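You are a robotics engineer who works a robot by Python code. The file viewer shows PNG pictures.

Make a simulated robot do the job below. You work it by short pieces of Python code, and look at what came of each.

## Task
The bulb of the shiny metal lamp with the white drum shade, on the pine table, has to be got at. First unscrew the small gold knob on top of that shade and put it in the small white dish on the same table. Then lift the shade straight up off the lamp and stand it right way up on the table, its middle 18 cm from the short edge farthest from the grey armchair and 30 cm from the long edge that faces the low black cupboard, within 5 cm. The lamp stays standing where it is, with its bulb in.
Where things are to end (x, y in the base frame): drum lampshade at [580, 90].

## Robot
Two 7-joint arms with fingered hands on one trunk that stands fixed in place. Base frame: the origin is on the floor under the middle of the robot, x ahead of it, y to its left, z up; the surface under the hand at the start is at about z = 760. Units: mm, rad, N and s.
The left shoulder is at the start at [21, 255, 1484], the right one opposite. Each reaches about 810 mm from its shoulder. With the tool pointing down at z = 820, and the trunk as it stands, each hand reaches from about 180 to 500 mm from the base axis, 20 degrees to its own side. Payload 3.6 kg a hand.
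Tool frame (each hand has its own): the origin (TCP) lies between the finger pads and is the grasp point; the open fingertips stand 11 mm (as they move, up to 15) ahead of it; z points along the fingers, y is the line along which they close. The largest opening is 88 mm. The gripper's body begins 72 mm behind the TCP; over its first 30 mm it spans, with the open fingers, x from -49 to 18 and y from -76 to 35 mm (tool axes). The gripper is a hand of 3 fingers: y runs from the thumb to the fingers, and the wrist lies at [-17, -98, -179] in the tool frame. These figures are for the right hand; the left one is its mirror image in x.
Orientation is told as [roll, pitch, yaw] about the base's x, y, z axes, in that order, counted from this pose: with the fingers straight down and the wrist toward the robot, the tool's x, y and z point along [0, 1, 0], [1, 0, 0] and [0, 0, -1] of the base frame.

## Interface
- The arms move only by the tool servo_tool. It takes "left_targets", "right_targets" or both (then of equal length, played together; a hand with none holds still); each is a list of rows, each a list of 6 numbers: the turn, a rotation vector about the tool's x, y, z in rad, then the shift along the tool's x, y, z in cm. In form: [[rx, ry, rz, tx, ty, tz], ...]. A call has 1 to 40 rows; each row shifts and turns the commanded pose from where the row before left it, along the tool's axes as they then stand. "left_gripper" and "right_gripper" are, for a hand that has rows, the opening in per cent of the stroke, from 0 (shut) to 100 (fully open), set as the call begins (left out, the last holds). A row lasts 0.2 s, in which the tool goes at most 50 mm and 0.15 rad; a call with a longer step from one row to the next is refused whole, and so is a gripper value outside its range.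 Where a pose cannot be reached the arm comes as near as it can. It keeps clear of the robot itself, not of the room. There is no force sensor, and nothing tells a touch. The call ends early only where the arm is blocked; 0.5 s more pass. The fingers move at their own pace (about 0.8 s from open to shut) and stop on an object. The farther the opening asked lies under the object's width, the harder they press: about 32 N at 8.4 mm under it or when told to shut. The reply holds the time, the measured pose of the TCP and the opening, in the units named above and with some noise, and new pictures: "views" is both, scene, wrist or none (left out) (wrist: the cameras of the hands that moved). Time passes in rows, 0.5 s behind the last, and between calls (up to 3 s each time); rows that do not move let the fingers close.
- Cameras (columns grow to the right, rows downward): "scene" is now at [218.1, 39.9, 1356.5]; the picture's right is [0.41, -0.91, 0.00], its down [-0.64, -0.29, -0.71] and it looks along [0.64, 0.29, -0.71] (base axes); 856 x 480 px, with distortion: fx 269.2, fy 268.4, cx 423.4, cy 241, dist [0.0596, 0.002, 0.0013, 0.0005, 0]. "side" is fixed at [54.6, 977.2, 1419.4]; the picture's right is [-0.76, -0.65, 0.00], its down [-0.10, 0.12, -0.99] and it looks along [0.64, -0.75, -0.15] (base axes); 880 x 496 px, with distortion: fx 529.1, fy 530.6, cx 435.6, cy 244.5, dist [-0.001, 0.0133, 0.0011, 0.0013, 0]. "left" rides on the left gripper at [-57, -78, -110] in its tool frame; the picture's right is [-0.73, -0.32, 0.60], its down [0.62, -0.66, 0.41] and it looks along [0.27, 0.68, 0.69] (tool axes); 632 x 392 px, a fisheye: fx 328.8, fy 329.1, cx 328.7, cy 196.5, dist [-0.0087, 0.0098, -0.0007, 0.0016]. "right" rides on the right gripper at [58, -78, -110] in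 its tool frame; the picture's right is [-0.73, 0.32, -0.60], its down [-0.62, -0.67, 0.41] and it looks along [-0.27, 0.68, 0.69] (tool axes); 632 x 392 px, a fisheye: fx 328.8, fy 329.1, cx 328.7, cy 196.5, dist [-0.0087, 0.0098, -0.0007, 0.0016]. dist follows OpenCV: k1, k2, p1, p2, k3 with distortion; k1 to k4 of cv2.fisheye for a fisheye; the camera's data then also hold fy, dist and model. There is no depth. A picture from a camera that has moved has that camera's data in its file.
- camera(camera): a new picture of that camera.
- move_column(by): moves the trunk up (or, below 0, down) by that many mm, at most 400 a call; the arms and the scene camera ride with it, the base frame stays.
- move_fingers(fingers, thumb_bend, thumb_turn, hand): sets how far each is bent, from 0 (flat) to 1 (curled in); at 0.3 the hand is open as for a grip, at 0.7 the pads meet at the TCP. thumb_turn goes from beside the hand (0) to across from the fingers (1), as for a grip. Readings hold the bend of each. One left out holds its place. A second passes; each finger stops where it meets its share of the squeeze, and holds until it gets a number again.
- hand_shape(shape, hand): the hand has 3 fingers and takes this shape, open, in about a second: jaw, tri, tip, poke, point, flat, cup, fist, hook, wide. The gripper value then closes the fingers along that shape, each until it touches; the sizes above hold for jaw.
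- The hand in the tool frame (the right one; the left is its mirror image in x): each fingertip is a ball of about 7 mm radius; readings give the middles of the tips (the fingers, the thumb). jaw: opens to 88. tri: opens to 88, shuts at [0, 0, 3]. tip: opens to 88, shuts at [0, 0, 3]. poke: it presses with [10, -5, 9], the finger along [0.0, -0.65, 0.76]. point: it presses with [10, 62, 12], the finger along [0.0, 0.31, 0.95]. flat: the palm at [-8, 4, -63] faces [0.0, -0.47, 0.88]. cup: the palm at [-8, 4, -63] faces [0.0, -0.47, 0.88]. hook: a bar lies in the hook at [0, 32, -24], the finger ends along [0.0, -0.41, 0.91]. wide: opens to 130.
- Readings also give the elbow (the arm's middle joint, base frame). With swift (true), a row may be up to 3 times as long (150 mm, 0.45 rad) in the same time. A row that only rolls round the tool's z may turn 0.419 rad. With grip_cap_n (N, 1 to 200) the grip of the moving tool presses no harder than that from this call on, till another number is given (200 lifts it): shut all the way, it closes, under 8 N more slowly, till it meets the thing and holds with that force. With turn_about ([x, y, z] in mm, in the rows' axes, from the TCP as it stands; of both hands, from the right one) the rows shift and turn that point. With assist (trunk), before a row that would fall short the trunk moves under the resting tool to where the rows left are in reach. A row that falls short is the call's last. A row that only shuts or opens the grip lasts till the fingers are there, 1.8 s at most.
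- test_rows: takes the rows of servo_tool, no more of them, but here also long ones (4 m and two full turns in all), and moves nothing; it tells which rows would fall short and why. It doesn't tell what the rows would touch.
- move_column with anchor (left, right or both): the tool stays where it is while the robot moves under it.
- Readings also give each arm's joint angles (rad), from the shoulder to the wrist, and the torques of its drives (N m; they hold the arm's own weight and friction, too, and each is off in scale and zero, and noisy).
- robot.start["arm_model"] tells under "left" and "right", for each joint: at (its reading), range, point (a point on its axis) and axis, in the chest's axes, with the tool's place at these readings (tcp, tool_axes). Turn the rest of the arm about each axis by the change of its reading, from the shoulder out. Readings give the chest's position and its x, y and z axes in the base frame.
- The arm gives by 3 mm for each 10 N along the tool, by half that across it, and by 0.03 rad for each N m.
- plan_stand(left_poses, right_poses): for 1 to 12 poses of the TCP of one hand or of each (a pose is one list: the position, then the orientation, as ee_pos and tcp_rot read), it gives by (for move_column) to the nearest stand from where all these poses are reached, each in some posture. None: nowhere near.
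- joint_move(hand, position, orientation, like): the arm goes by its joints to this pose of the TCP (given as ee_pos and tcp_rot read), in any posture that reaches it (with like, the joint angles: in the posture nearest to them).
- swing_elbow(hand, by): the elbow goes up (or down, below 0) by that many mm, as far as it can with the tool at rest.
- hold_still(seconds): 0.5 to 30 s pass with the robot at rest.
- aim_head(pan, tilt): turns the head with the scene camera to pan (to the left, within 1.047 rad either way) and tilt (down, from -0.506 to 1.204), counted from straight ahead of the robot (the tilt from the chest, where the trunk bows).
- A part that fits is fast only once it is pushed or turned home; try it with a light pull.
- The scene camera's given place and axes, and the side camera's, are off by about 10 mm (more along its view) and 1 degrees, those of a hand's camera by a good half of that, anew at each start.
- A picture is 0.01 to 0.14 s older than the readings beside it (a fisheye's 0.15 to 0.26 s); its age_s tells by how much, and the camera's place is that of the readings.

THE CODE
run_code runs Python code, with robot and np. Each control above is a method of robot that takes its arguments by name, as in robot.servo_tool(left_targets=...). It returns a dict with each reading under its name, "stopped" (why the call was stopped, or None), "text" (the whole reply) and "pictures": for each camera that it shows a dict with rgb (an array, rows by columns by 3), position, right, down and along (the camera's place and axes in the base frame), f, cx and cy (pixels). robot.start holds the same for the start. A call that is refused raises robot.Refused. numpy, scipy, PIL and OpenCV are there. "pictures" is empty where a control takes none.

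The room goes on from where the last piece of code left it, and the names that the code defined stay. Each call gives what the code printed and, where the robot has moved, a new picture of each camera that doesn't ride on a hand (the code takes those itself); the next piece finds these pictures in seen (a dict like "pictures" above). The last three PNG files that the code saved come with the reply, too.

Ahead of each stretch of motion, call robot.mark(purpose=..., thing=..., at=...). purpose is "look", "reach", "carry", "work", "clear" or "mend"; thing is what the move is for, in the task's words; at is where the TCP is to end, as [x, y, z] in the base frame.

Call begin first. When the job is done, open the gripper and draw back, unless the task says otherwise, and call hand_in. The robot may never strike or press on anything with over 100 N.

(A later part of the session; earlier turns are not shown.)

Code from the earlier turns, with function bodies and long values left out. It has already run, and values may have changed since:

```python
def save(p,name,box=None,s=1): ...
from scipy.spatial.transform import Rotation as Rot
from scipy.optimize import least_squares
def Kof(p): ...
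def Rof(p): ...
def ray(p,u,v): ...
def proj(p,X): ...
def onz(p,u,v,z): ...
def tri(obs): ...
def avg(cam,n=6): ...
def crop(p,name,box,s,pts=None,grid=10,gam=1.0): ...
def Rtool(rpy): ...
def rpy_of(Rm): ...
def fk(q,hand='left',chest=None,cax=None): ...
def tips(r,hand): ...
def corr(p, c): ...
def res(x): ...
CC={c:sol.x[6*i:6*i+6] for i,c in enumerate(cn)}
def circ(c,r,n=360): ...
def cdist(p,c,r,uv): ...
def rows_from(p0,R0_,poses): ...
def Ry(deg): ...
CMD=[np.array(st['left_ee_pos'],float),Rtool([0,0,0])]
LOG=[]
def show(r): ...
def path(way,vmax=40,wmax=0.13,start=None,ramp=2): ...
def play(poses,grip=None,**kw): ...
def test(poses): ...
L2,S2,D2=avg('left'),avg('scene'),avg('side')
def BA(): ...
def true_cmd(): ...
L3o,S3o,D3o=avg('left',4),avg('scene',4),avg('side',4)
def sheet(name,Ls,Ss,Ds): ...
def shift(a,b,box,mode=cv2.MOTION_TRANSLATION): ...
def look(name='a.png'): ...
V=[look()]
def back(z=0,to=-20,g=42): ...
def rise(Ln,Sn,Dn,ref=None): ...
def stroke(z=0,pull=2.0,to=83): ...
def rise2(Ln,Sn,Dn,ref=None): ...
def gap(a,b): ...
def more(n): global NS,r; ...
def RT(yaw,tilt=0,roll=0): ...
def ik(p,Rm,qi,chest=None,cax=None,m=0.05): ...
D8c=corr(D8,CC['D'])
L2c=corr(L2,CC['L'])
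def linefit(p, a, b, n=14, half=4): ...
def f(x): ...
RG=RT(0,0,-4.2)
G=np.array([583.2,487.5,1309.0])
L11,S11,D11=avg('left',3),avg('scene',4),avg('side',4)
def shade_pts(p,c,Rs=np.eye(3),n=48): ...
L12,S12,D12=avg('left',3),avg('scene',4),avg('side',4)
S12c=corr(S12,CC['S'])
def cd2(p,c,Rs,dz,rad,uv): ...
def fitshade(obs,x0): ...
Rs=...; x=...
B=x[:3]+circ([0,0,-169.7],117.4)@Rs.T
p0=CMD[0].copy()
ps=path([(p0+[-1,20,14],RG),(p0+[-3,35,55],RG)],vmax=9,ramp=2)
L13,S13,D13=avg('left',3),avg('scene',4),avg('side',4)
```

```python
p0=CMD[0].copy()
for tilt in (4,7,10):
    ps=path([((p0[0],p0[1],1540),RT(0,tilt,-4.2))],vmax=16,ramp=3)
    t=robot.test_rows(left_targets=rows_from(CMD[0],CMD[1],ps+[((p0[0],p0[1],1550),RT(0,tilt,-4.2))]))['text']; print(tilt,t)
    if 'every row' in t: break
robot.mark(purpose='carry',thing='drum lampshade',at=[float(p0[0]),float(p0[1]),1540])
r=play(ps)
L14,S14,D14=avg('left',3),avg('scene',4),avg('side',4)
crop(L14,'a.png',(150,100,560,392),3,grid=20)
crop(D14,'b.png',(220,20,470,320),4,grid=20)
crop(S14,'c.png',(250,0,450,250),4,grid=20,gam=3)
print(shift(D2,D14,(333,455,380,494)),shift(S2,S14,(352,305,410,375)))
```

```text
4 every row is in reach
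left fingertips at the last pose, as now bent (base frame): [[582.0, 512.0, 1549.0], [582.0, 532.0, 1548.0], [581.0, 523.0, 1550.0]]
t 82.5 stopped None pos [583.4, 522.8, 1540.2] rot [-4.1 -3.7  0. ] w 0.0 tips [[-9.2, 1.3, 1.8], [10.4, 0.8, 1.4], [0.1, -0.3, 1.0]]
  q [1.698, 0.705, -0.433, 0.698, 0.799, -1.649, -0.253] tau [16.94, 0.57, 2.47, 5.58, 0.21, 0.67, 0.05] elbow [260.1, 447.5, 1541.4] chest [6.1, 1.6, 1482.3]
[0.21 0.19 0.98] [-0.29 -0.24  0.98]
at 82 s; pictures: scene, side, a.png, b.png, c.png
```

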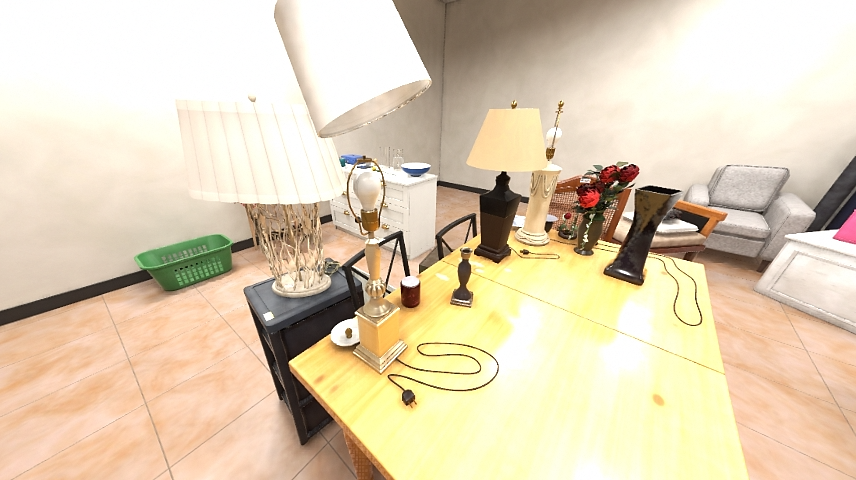

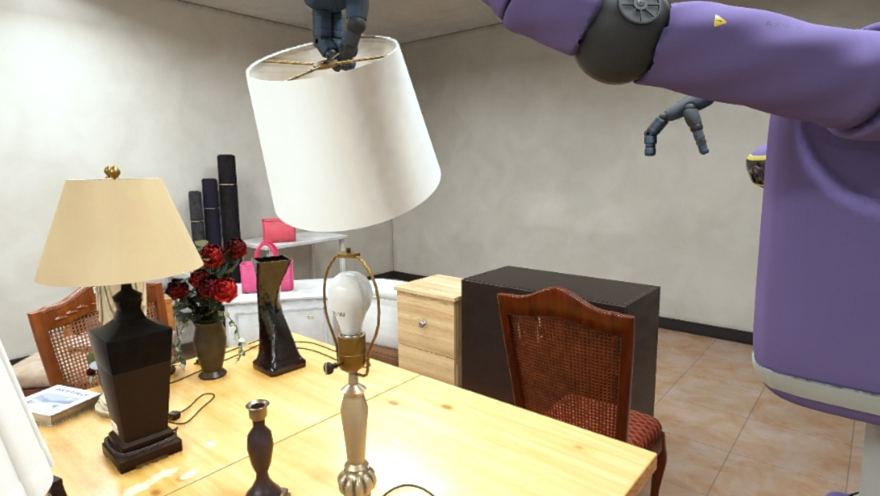

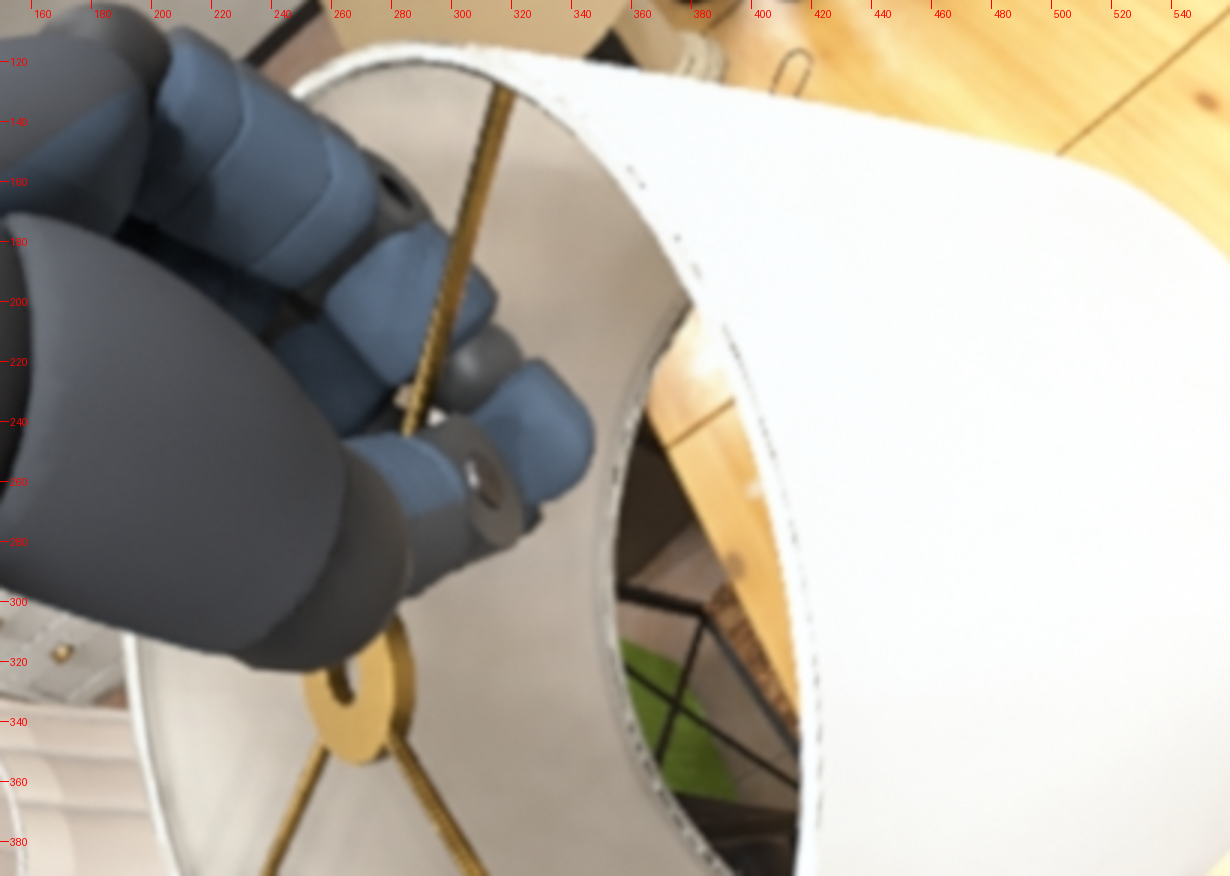

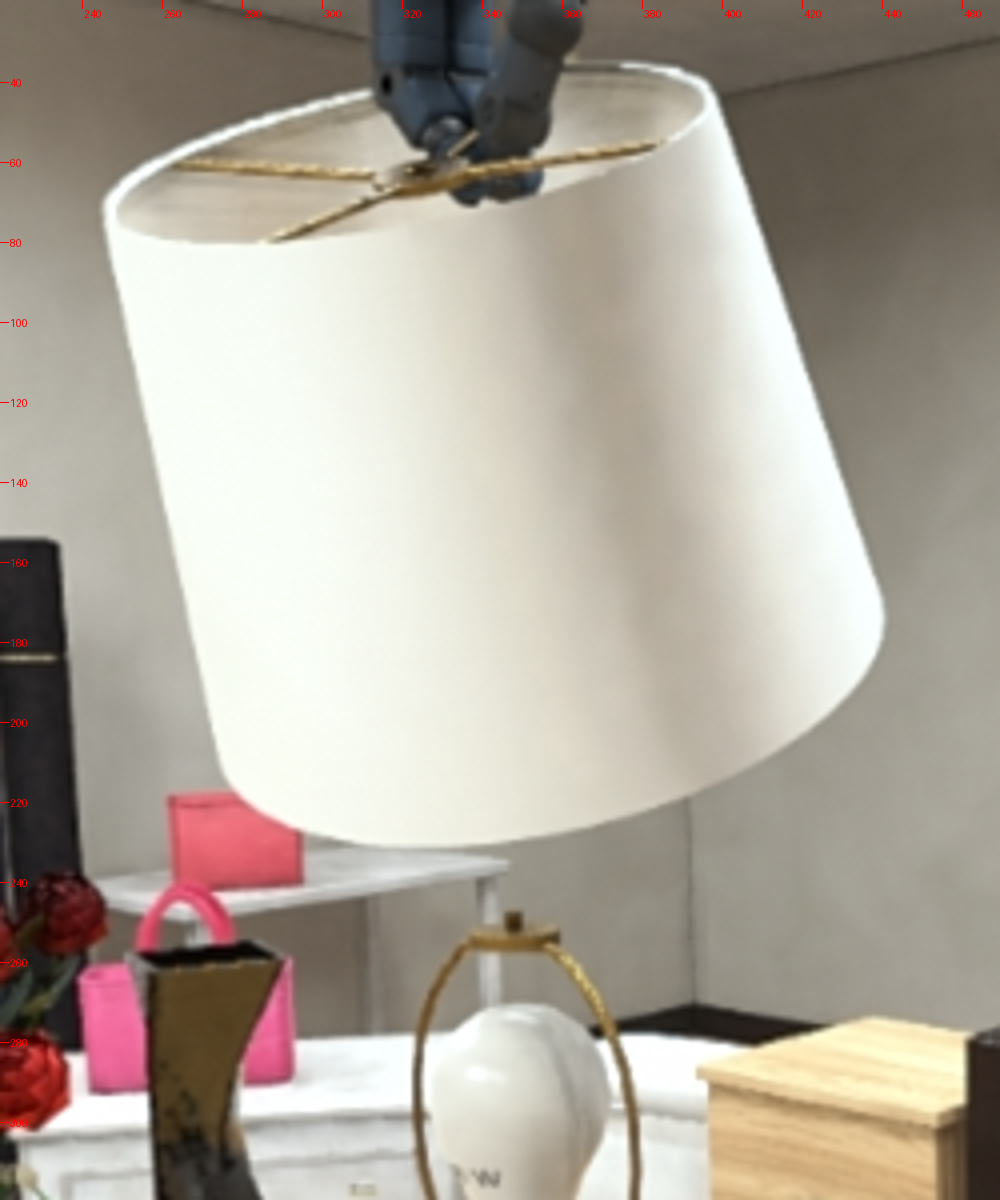

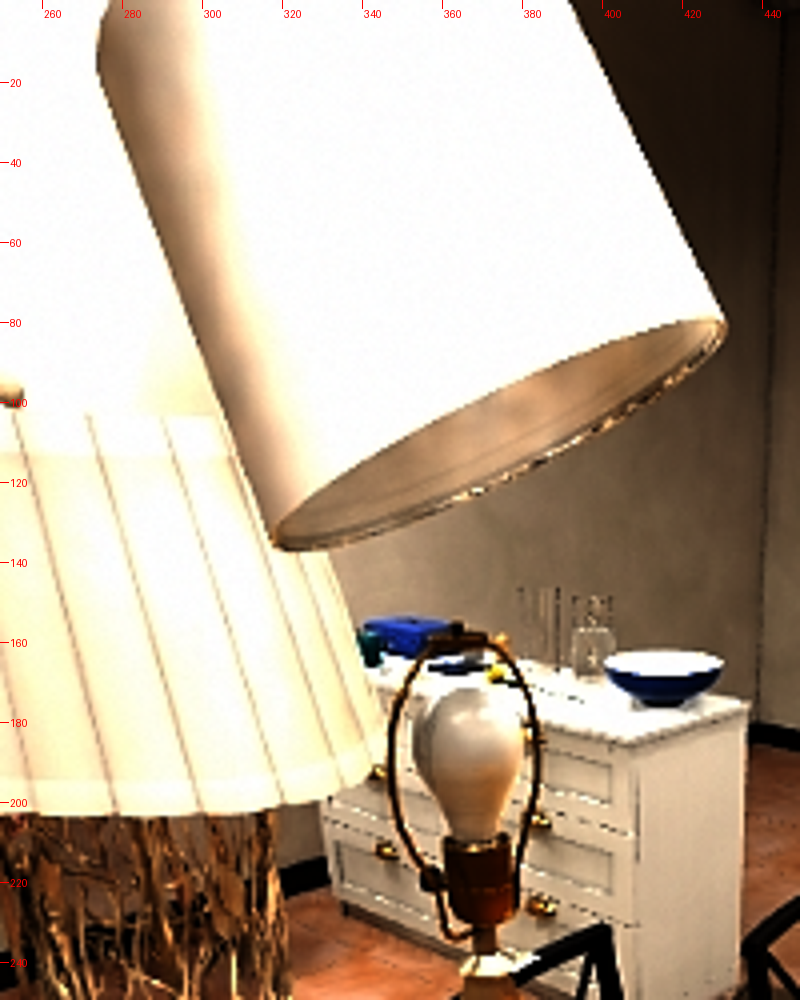

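```python
S14c=corr(S14,CC['S']); L14c=corr(L14,CC['L'])
x,Rs=fitshade([(D8c,'top',[(246.5,72),(262,59),(285,49.5),(310,43),(370,35.8),(390,37.5),(397,44),(385,55),(360,66.5),(320,76.5),(285,80.3),(258,78.5)]),(D8c,'bot',[(277,215),(295,226),(325,231),(360,227.5),(400,214),(428,196),(440,175)]),(S14c,'top',[(274,12)]),(S14c,'bot',[(318,135),(335,117),(365,99),(400,84),(428,79.5),(420,94),(385,114),(350,129)])],[575,555,1540,-.38,-.1])
B=x[:3]+circ([0,0,-169.7],117.4)@Rs.T; low=B[B[:,2].argmin()]; print('lowest',low,'rel',low-CMD[0])
def spoke_yaw(p,uv,x,Rs):
    d=ray(p,*uv); n=Rs[:,2]; c=x[:3]-3*n; w=p['position']+d*((c-p['position'])@n)/(d@n); l=Rs.T@(w-c); return np.degrees(np.arctan2(l[1],l[0])),np.hypot(l[0],l[1])
print(spoke_yaw(D8c,(264,60.5),x,Rs),spoke_yaw(L14c,(317,129),x,Rs))
print('TCP in shade frame',Rs.T@(CMD[0]-x[:3]))
p0=CMD[0].copy()
way=[((578,400,1540),RT(0,4,-4.2)),((572,250,1470),RT(0,4,-4.2)),((565,126,1290),RT(0,4,-4.2))]
ps=path(way,vmax=28,ramp=5); print(len(ps)); test(ps)
print(robot.plan_stand(left_poses=[[565,126,990,-.07,-.07,0],[580,54,925,-.07,-.07,0],[580,54,1000,-.07,-.07,0]])['text'])
```

```text
top centre [ 574.492  558.743 1543.646] tilt [-22.934  -9.235] bottom centre [ 601.004  492.905 1389.502] res [1.5 1.1 0.2 0.1 0.7 1.3 3.6 0.8 1.4 2.2 1.7 0.3 5.3 2.7 0.4 0.3 0.4 1.1 1.9 0.1 1.2 0.1 0.6 0.4 2.3 3.4 3.8 3.2]
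lowest [ 561.045  591.774 1340.4  ] rel [ -19.155   69.274 -199.6  ]
(np.float64(17.262616841113473), np.float64(88.41901967487972)) (np.float64(-70.01272058021847), np.float64(85.72058566810215))
TCP in shade frame [  3.914 -31.788 -18.265]
24
every row is in reach
left fingertips at the last pose, as now bent (base frame): [[567.0, 116.0, 1289.0], [567.0, 136.0, 1287.0], [566.0, 126.0, 1290.0]]
by: -300.0
at 82 s; pictures: scene, side
```

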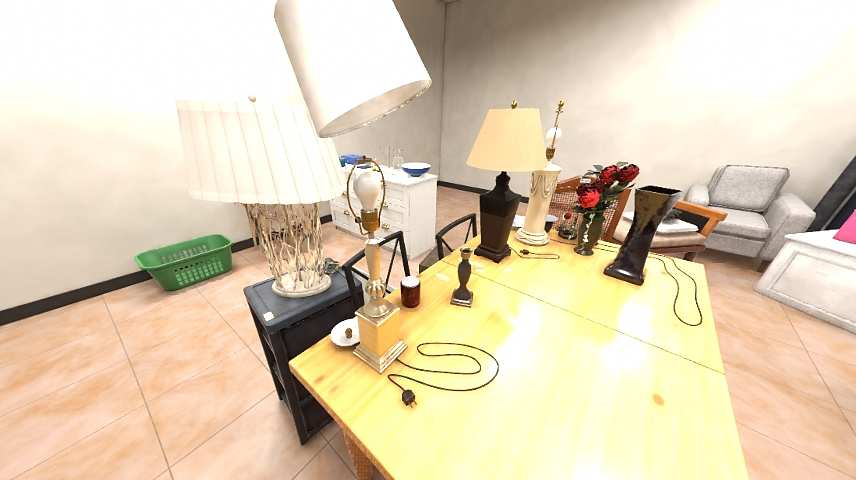

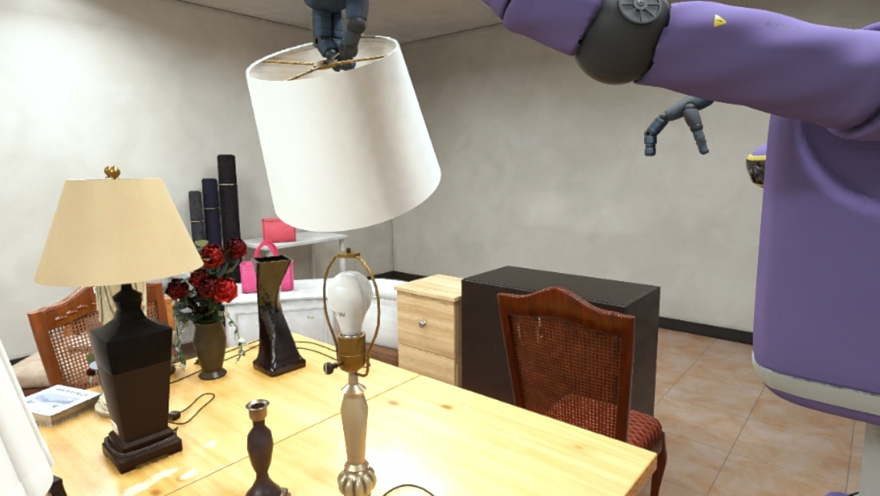

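```python
RH=RT(0,4,-4.2)
way=[((577,390,1540),RH),((568,250,1475),RH),((555,130,1305),RH)]
ps=path(way,vmax=27,ramp=5); test(ps)
robot.mark(purpose='carry',thing='drum lampshade',at=[584,58,912])
r=play(ps)
Dm=avg('side',1); crop(Dm,'c.png',(0,0,880,496),1,grid=0)
if r['stopped'] is None:
    r=robot.move_column(by=-300); LOG.append(r); show(r); print(r['right_ee_pos'],r['right_elbow'])
    CMD[0]=CMD[0]+[0,0,-300]; pc,Rcur=true_cmd(); CMD[0],CMD[1]=pc,Rcur
    L15,S15,D15=avg('left',3),avg('scene',4),avg('side',4)
    crop(L15,'a.png',(0,0,632,392),2,grid=50)
```

```text
every row is in reach
left fingertips at the last pose, as now bent (base frame): [[557.0, 120.0, 1304.0], [557.0, 140.0, 1303.0], [556.0, 130.0, 1305.0]]
t 88.5 stopped None pos [554.8, 130.5, 1305.1] rot [-4.2 -4.   0.1] w 0.0 tips [[-9.2, 1.3, 1.8], [10.4, 0.8, 1.4], [0.1, -0.3, 1.0]]
  q [0.939, 0.349, -0.702, 1.749, 0.452, -1.641, 0.773] tau [17.84, 1.63, 5.99, 3.95, -0.29, 0.88, -0.02] elbow [278.0, 343.4, 1327.1] chest [5.0, 0.1, 1483.9]
t 92.7 stopped None pos [556.1, 129.8, 1007.1] rot [-4.4 -3.9  0.1] w 0.0 tips [[-9.2, 1.3, 1.8], [10.4, 0.8, 1.4], [0.1, -0.3, 1.0]]
  q [0.89, 0.236, -0.522, 1.927, 0.297, -1.819, 0.649] tau [15.13, 1.2, 3.72, 4.16, -0.32, 0.9, 0.02] elbow [296.4, 313.4, 979.5] chest [46.2, -0.5, 1182.6]
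[389.1, -182.8, 1137.0] [288.6, -469.9, 1217.9]
cmd [ 555.617  130.302 1005.285] [-4.172 -4.049  0.006] tips [-9.792  1.085  2.064 10.015  1.023  1.993 -0.075  0.142  0.122] rms 0.26624953704665055
at 93 s; pictures: scene, side, c.png, a.png
```

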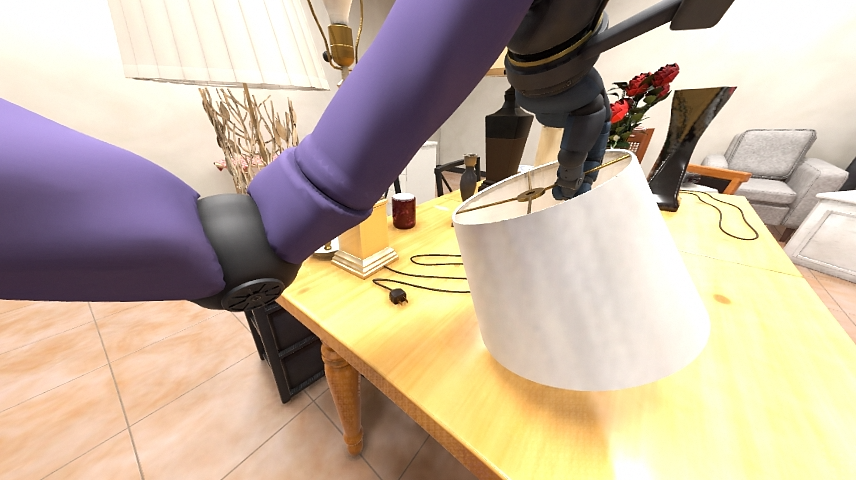

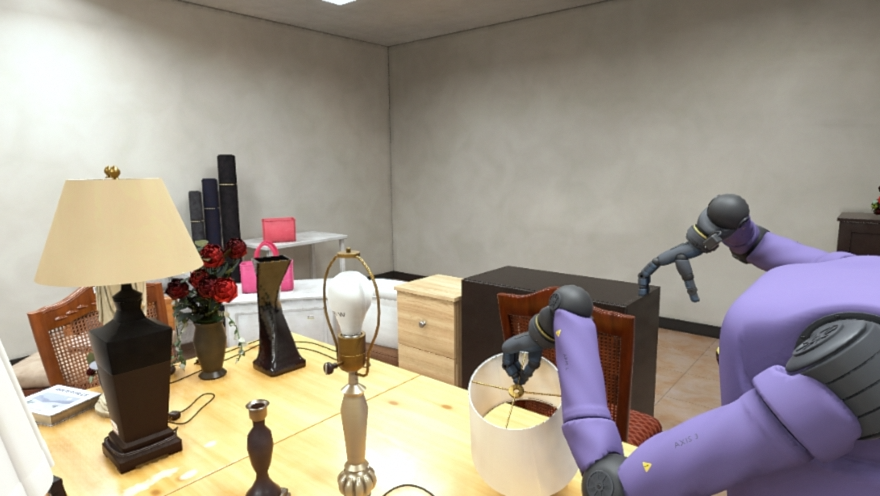

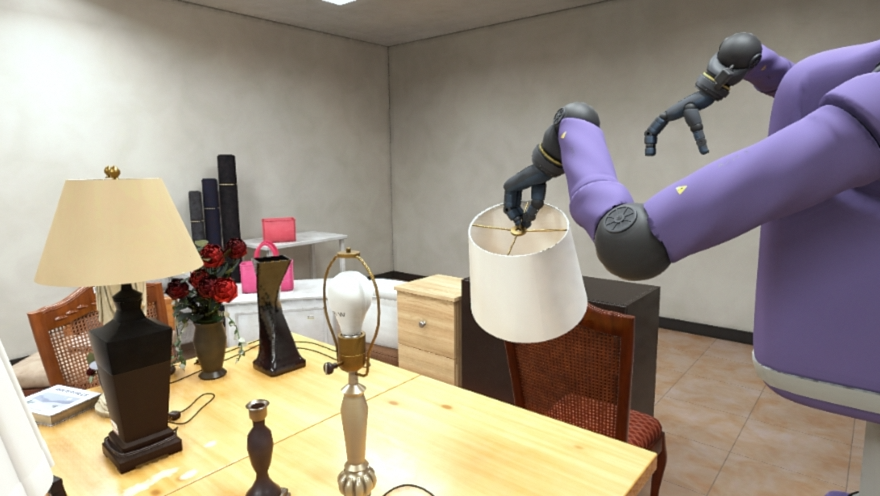

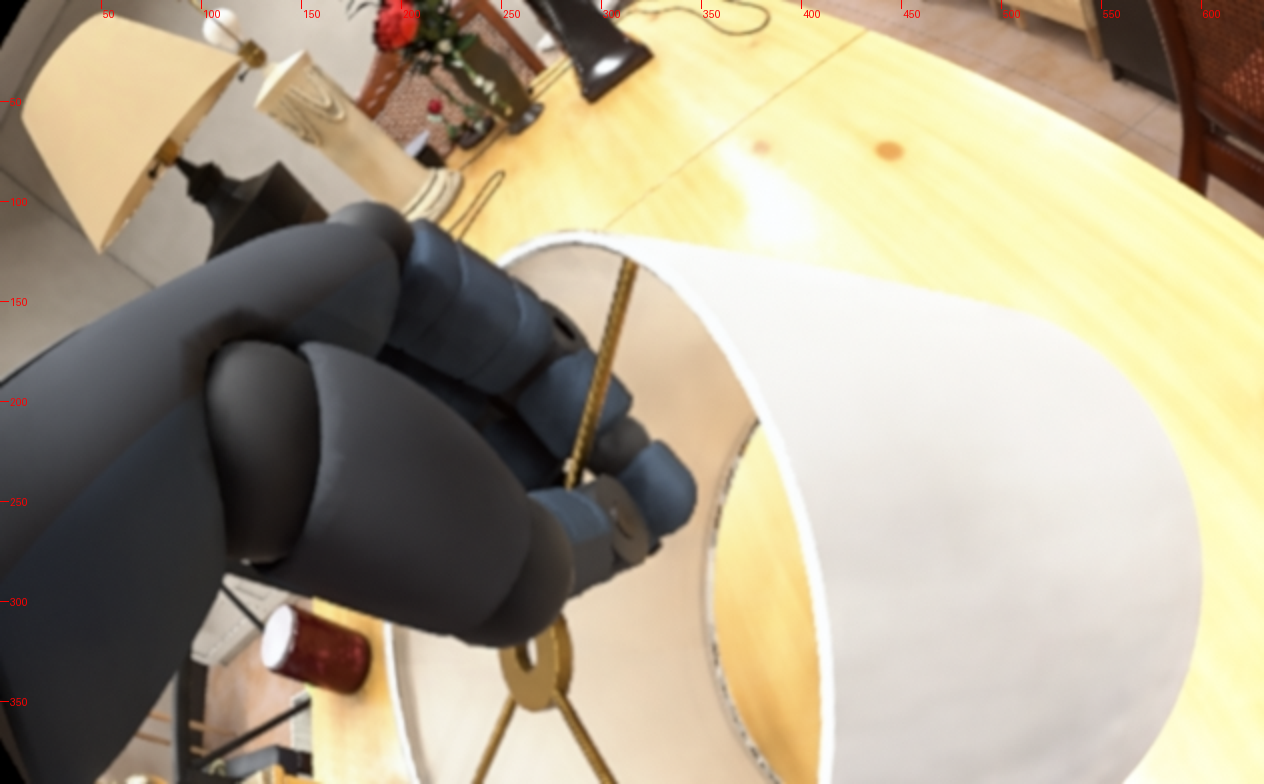

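```python
p0=CMD[0].copy(); u=np.array([0.375,-0.927,0]); zt=761
touch=np.array([p0[0],p0[1],zt+199.6]); Lp=touch+[-19.2,69.3,-199.6]
rel=touch-Lp; axis=np.cross([0,0,1.],u)
arc=[Lp+Rot.from_rotvec(axis*np.radians(a)).apply(rel) for a in (1.5,4,7,10,13,16,19,21.5,23.3,24.4,25)]
ps=[(p0+(touch-p0)*t,RH) for t in (.1,.3,.55,.77,.92,1.0)]+[(a,RH) for a in arc]
print(Lp,Lp+117.4*u,[p.round().tolist() for p,_ in ps]); test(ps+[(arc[-1]+[0,0,60],RH)])
robot.mark(purpose='carry',thing='drum lampshade',at=list(map(float,arc[-1])))
r=play(ps)
L16,S16,D16=avg('left',3),avg('scene',4),avg('side',4)
S16c=corr(S16,CC['S'])
crop(L16,'a.png',(0,0,632,392),2,grid=50)
crop(S16,'b.png',(420,150,760,440),3.5,grid=20,gam=1.5,pts=shade_pts(S16c,[580,90,931]))
crop(D16,'c.png',(440,330,640,496),5,grid=20,pts=shade_pts(D8c,[580,90,931]))
```

```text
[536.417 199.602 761.   ] [580.442  90.772 761.   ] [[556.0, 130.0, 1001.0], [556.0, 130.0, 992.0], [556.0, 130.0, 981.0], [556.0, 130.0, 971.0], [556.0, 130.0, 964.0], [556.0, 130.0, 961.0], [558.0, 125.0, 959.0], [561.0, 118.0, 955.0], [565.0, 108.0, 950.0], [568.0, 99.0, 945.0], [572.0, 90.0, 939.0], [575.0, 82.0, 933.0], [579.0, 74.0, 926.0], [581.0, 67.0, 921.0], [583.0, 63.0, 916.0], [584.0, 60.0, 913.0], [585.0, 58.0, 912.0]]
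every row is in reach
left fingertips at the last pose, as now bent (base frame): [[586.0, 48.0, 970.0], [586.0, 68.0, 969.0], [585.0, 58.0, 972.0]]
t 96.5 stopped None pos [584.1, 57.5, 911.9] rot [-4.1 -3.8  0.1] w 0.0 tips [[-9.6, 0.1, 1.8], [10.4, 0.5, 2.3], [0.1, -0.3, 1.0]]
  q [0.878, 0.168, -0.777, 1.641, 0.195, -1.515, 0.822] tau [15.99, 0.06, 4.66, 5.72, -0.33, 0.74, 0.0] elbow [295.7, 287.8, 969.3] chest [46.1, -0.6, 1182.6]
at 96 s; pictures: scene, side, a.png, b.png, c.png
```

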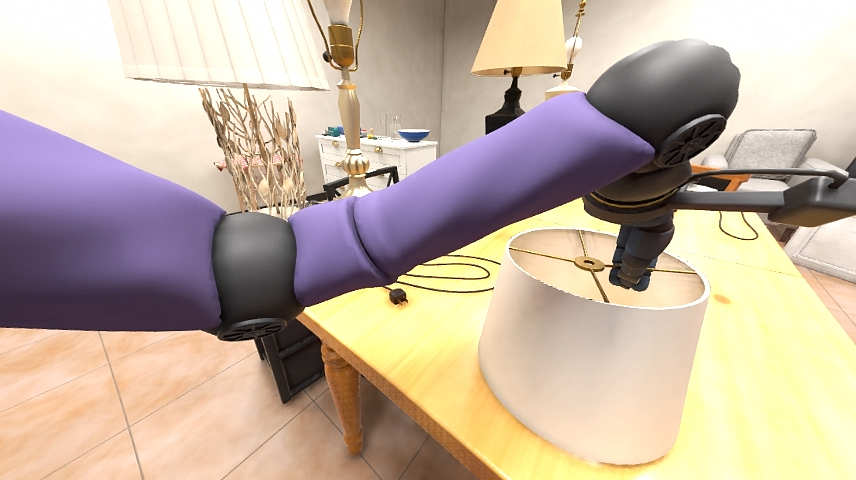

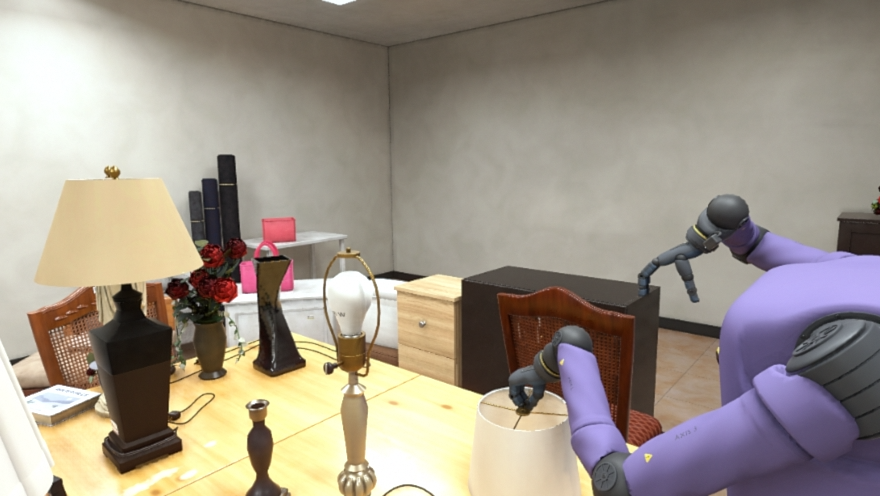

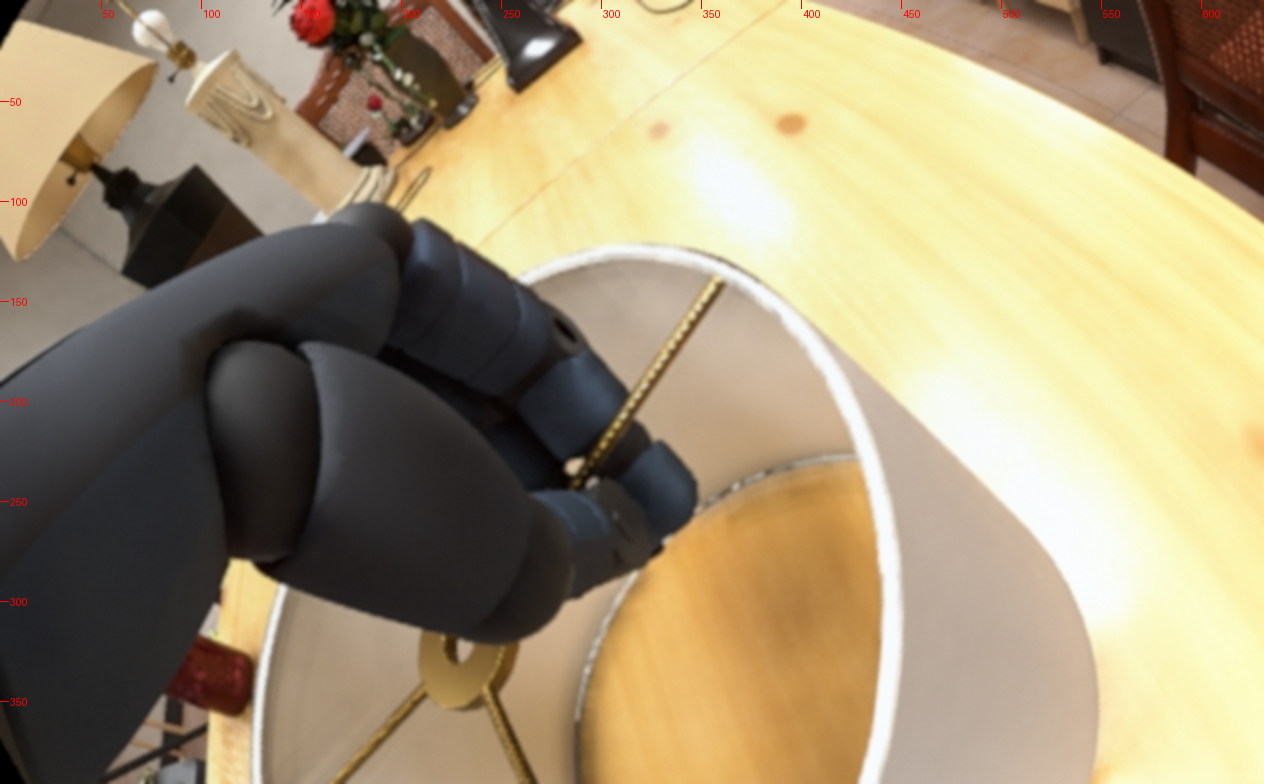

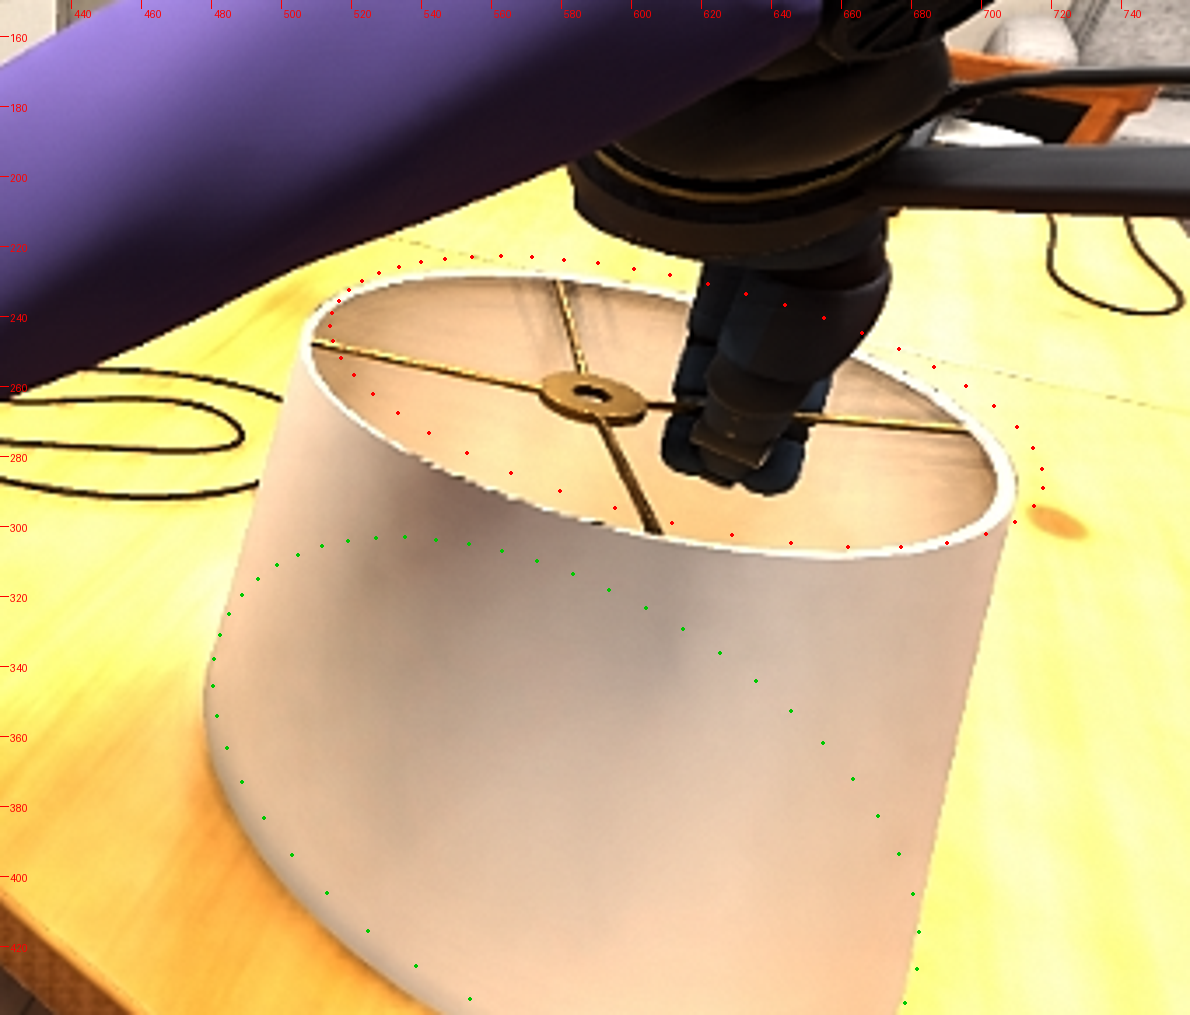

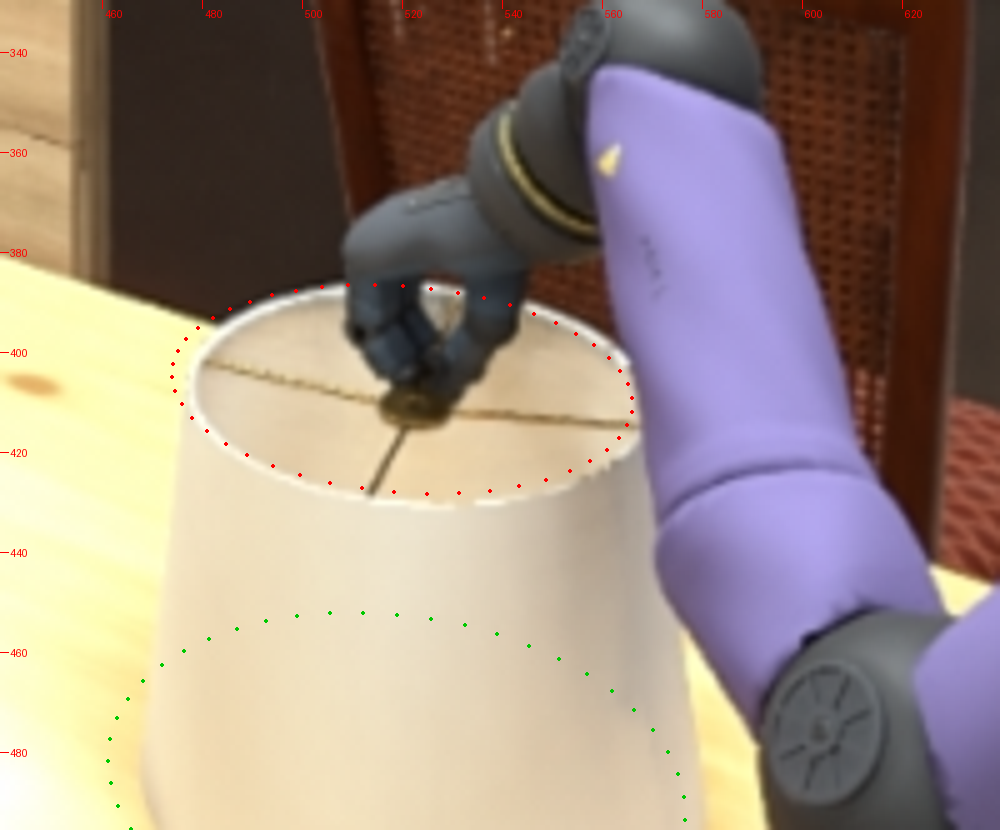

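```python
x,Rs=fitshade([(D8c,'top',[(478,405),(484,395),(500,388),(546,391),(560,398),(562,422),(550,427.5),(530,430),(505,427),(486,418)]),(S16c,'top',[(507,248),(520,234),(545,227.5),(580,228.5),(612,233.5),(670,254),(695,270),(707,288),(695,303),(660,308),(620,305),(570,294),(530,276)]),(S16c,'bot',[(478,355),(484,380),(500,403),(535,435),(580,457),(630,465),(660,459)])],[578,92,930,0,0])
print(spoke_yaw(S16c,(696,273),x,Rs), Rs.T@(CMD[0]-x[:3]))
```

```text
top centre [572.307  95.493 927.945] tilt [-1.207  0.923] bottom centre [569.575  91.918 758.304] res [1.7 1.5 2.9 2.6 2.1 1.3 1.8 2.5 3.2 4.2 0.3 1.7 0.3 0.3 0.1 0.9 1.5 1.8 0.2 0.4 0.1 1.2 1.3 2.  0.2 0.2 0.8 0.1 0.8 0.2]
(np.float64(-70.56032923058322), np.float64(91.05623021930289)) [ 12.699 -36.835 -16.815]
at 96 s; pictures: none, as the robot has not moved
```

```python
p0=CMD[0].copy()
robot.mark(purpose='clear',thing='drum lampshade',at=[490,110,1070])
ps=[(p0+[0,0,-1.5],RH)]*3+[(p0+[0,0,z],RH) for z in (3,12,28,48)]
test(ps+[((560,70,1020),RT(0,4)),((490,110,1070),RT(0,8))])
r=play(ps,grip=48)
r=play(path([((565,66,1015),RT(0,4)),((490,110,1070),RT(0,8))],vmax=35,ramp=1),grip=100)
L17,S17,D17=avg('left',3),avg('scene',4),avg('side',4); S17c=corr(S17,CC['S'])
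crop(L17,'a.png',(0,0,632,392),2,grid=50)
crop(S17,'b.png',(420,190,760,480),3.5,grid=20,gam=1.5,pts=shade_pts(S17c,[572,93,929]))
crop(S17,'c.png',(270,0,450,320),4,grid=20)
print(shift(D2,D17,(333,455,380,494)))
```

```text
every row is in reach
left fingertips at the last pose, as now bent (base frame): [[490.0, 100.0, 1068.0], [490.0, 120.0, 1068.0], [490.0, 110.0, 1070.0]]
t 98.4 stopped None pos [583.9, 57.6, 960.1] rot [-4.3 -4.   0. ] w 40.6 tips [[-9.9, 27.8, 4.0], [9.8, 28.0, 3.9], [0.1, -28.1, 1.6]]
  q [0.988, 0.185, -0.792, 1.684, 0.284, -1.62, 0.852] tau [16.67, -0.18, 5.09, 4.76, -0.23, 0.39, -0.04] elbow [312.7, 292.2, 997.9] chest [46.2, -0.7, 1182.3]
t 100.1 stopped None pos [490.1, 110.1, 1069.1] rot [ 0.1 -7.9  0.2] w 82.7 tips [[-10.6, 50.6, 3.5], [10.1, 51.1, 2.5], [0.0, -51.9, 1.0]]
  q [1.189, 0.391, -0.836, 2.168, 0.532, -2.021, 1.051] tau [14.63, 0.86, 5.84, 1.44, -0.33, 0.22, -0.03] elbow [333.1, 350.6, 1059.4] chest [45.8, -0.4, 1182.8]
[0.26 0.16 0.95]
at 100 s; pictures: scene, side, a.png, b.png, c.png
```

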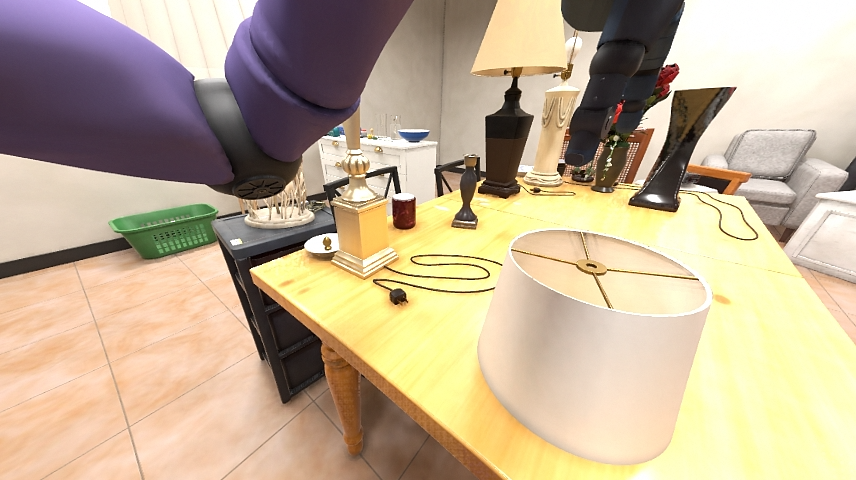

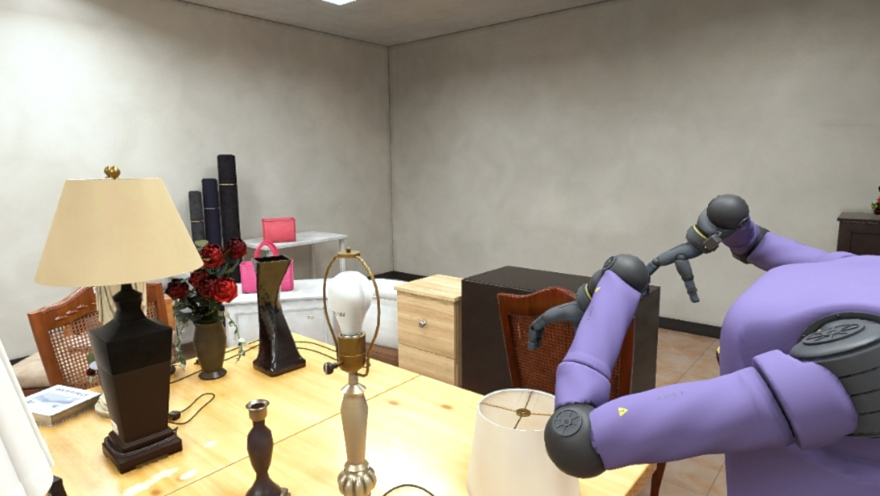

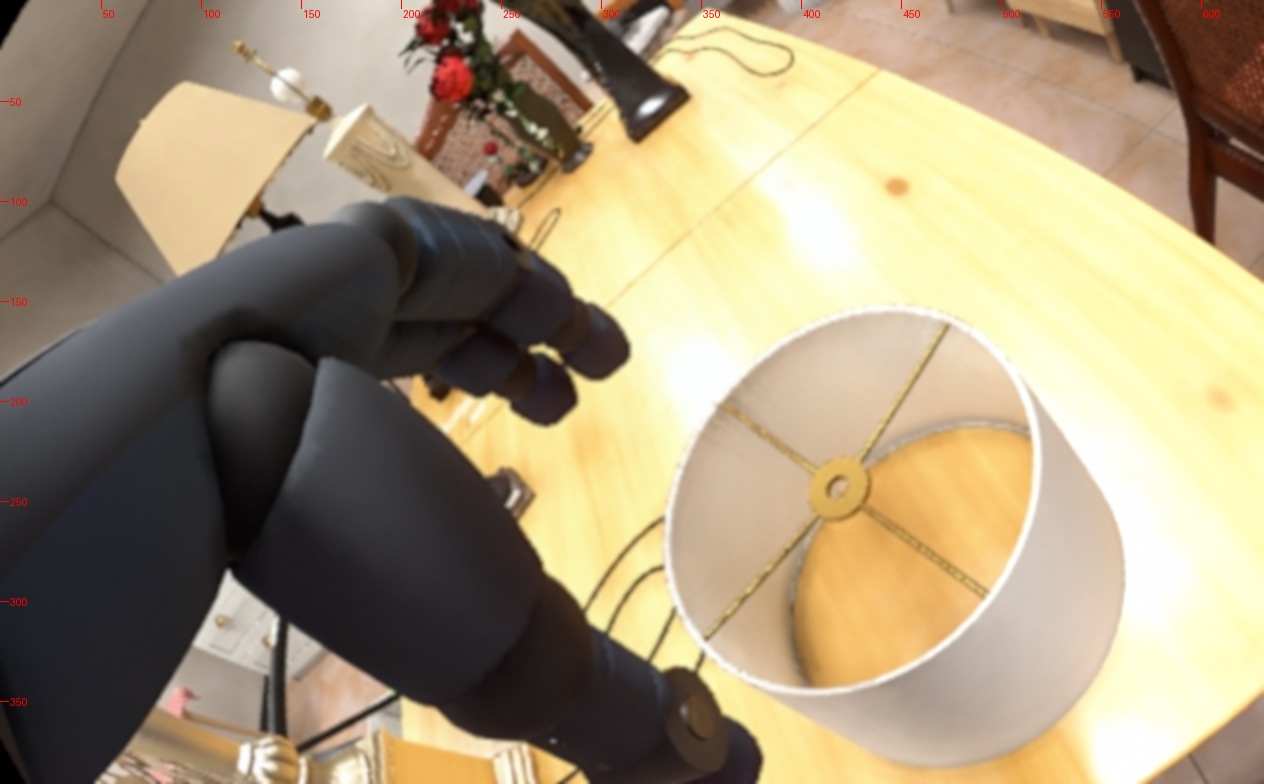

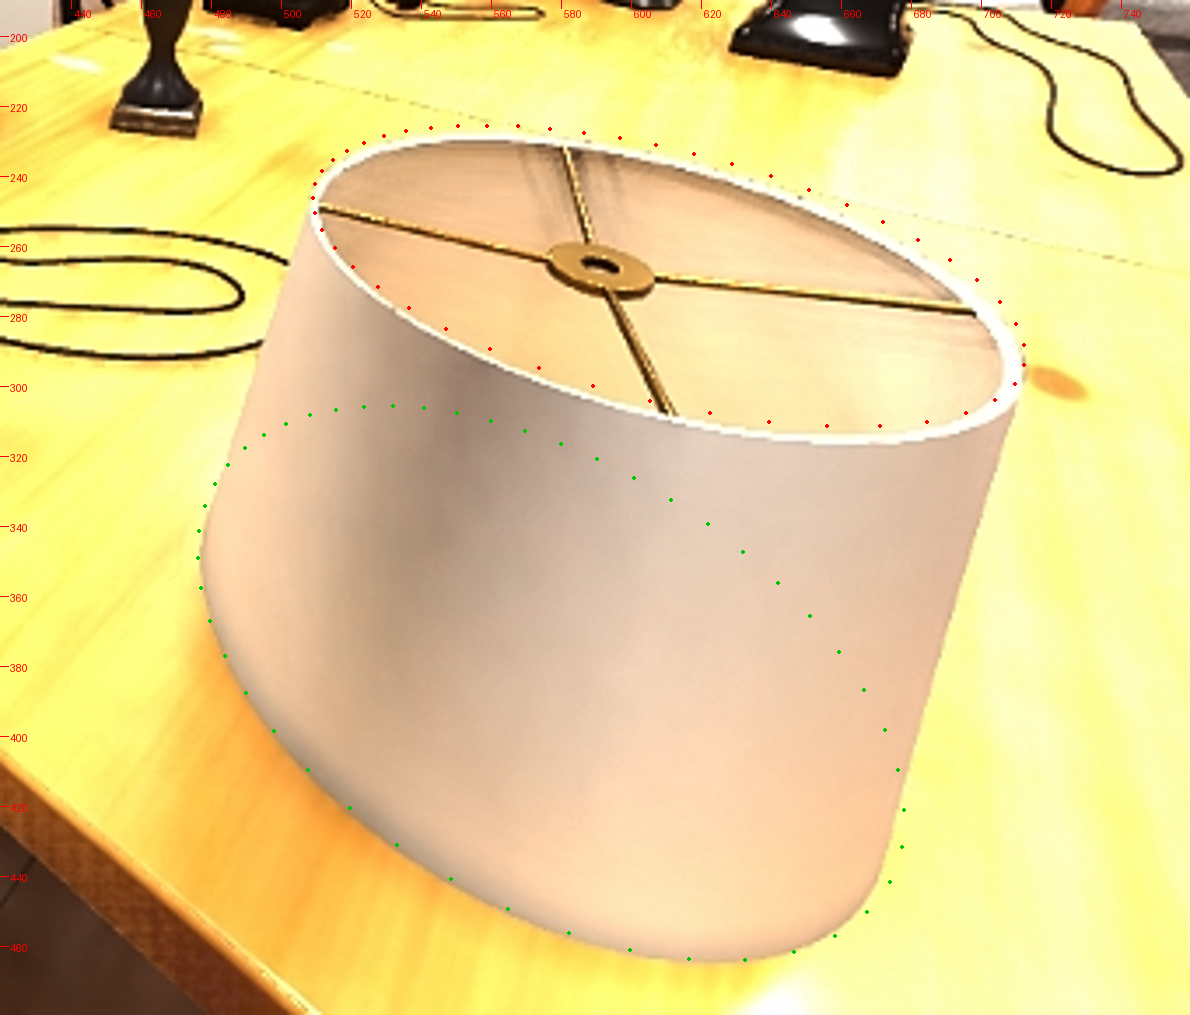

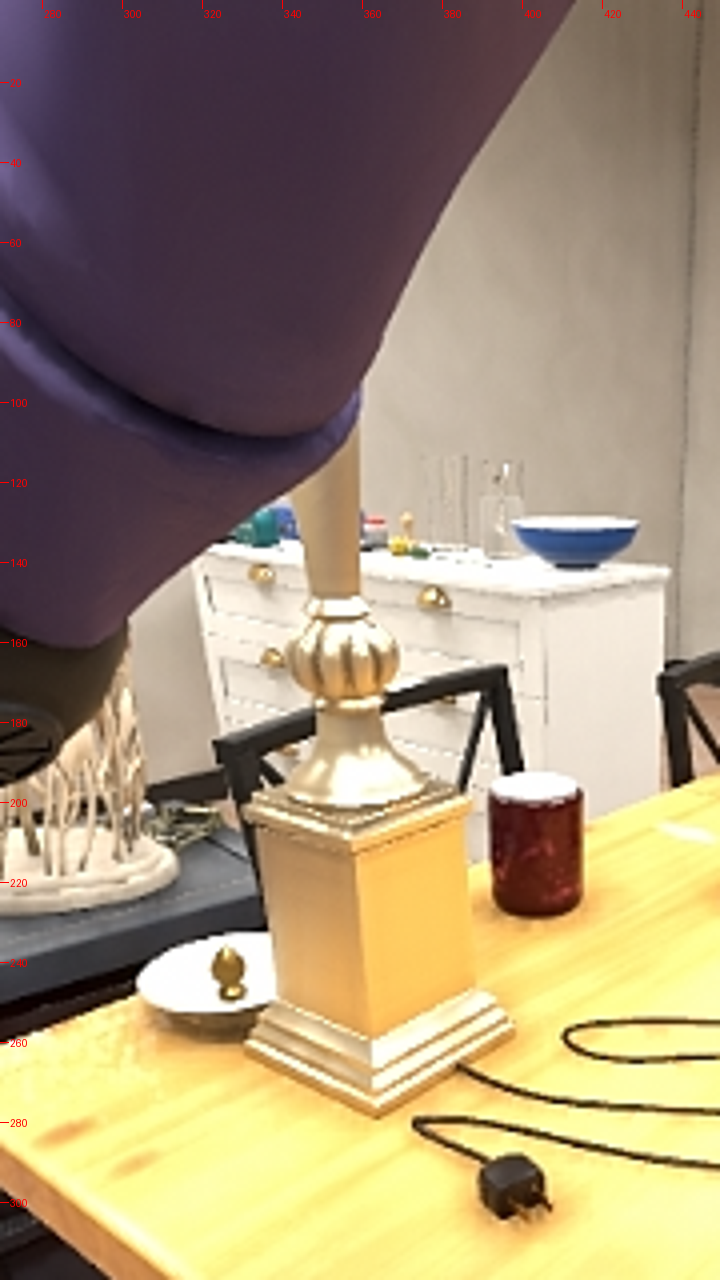

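```python
L17c=corr(L17,CC['L'])
h,e=tri([(L17c,419.5,243.5),(S17c,591,265),(D8c,523,411.5)]); print('hub',h,e)
print('near edge',onz(S17c,420,404,760),onz(S17c,510,479,760),onz(L17c,600,368,760))
print('right edge',onz(L17c,520,75,760),onz(L17c,600,122,760),onz(S17c,850,352,760))
print('from short edge',h[0]-397,'from long edge',h[1]+207,'off target',np.hypot(h[0]-580,h[1]-90))
```

```text
hub [569.5    92.59  921.032] [array([0.8, 0. ]), array([ 0.5, -1.6]), array([0.1, 0.8])]
near edge [397.098 207.493 760.   ] [397.74   96.404 760.   ] [397.425  16.141 760.   ]
right edge [ 820.658 -201.638  760.   ] [ 636.561 -204.637  760.   ] [ 848.801 -193.435  760.   ]
from short edge 172.49969588274678 from long edge 299.589745872756 off target 10.814951236148111
at 100 s; pictures: none, as the robot has not moved
```

Request:
hand_in()

```text
Handed in.
```

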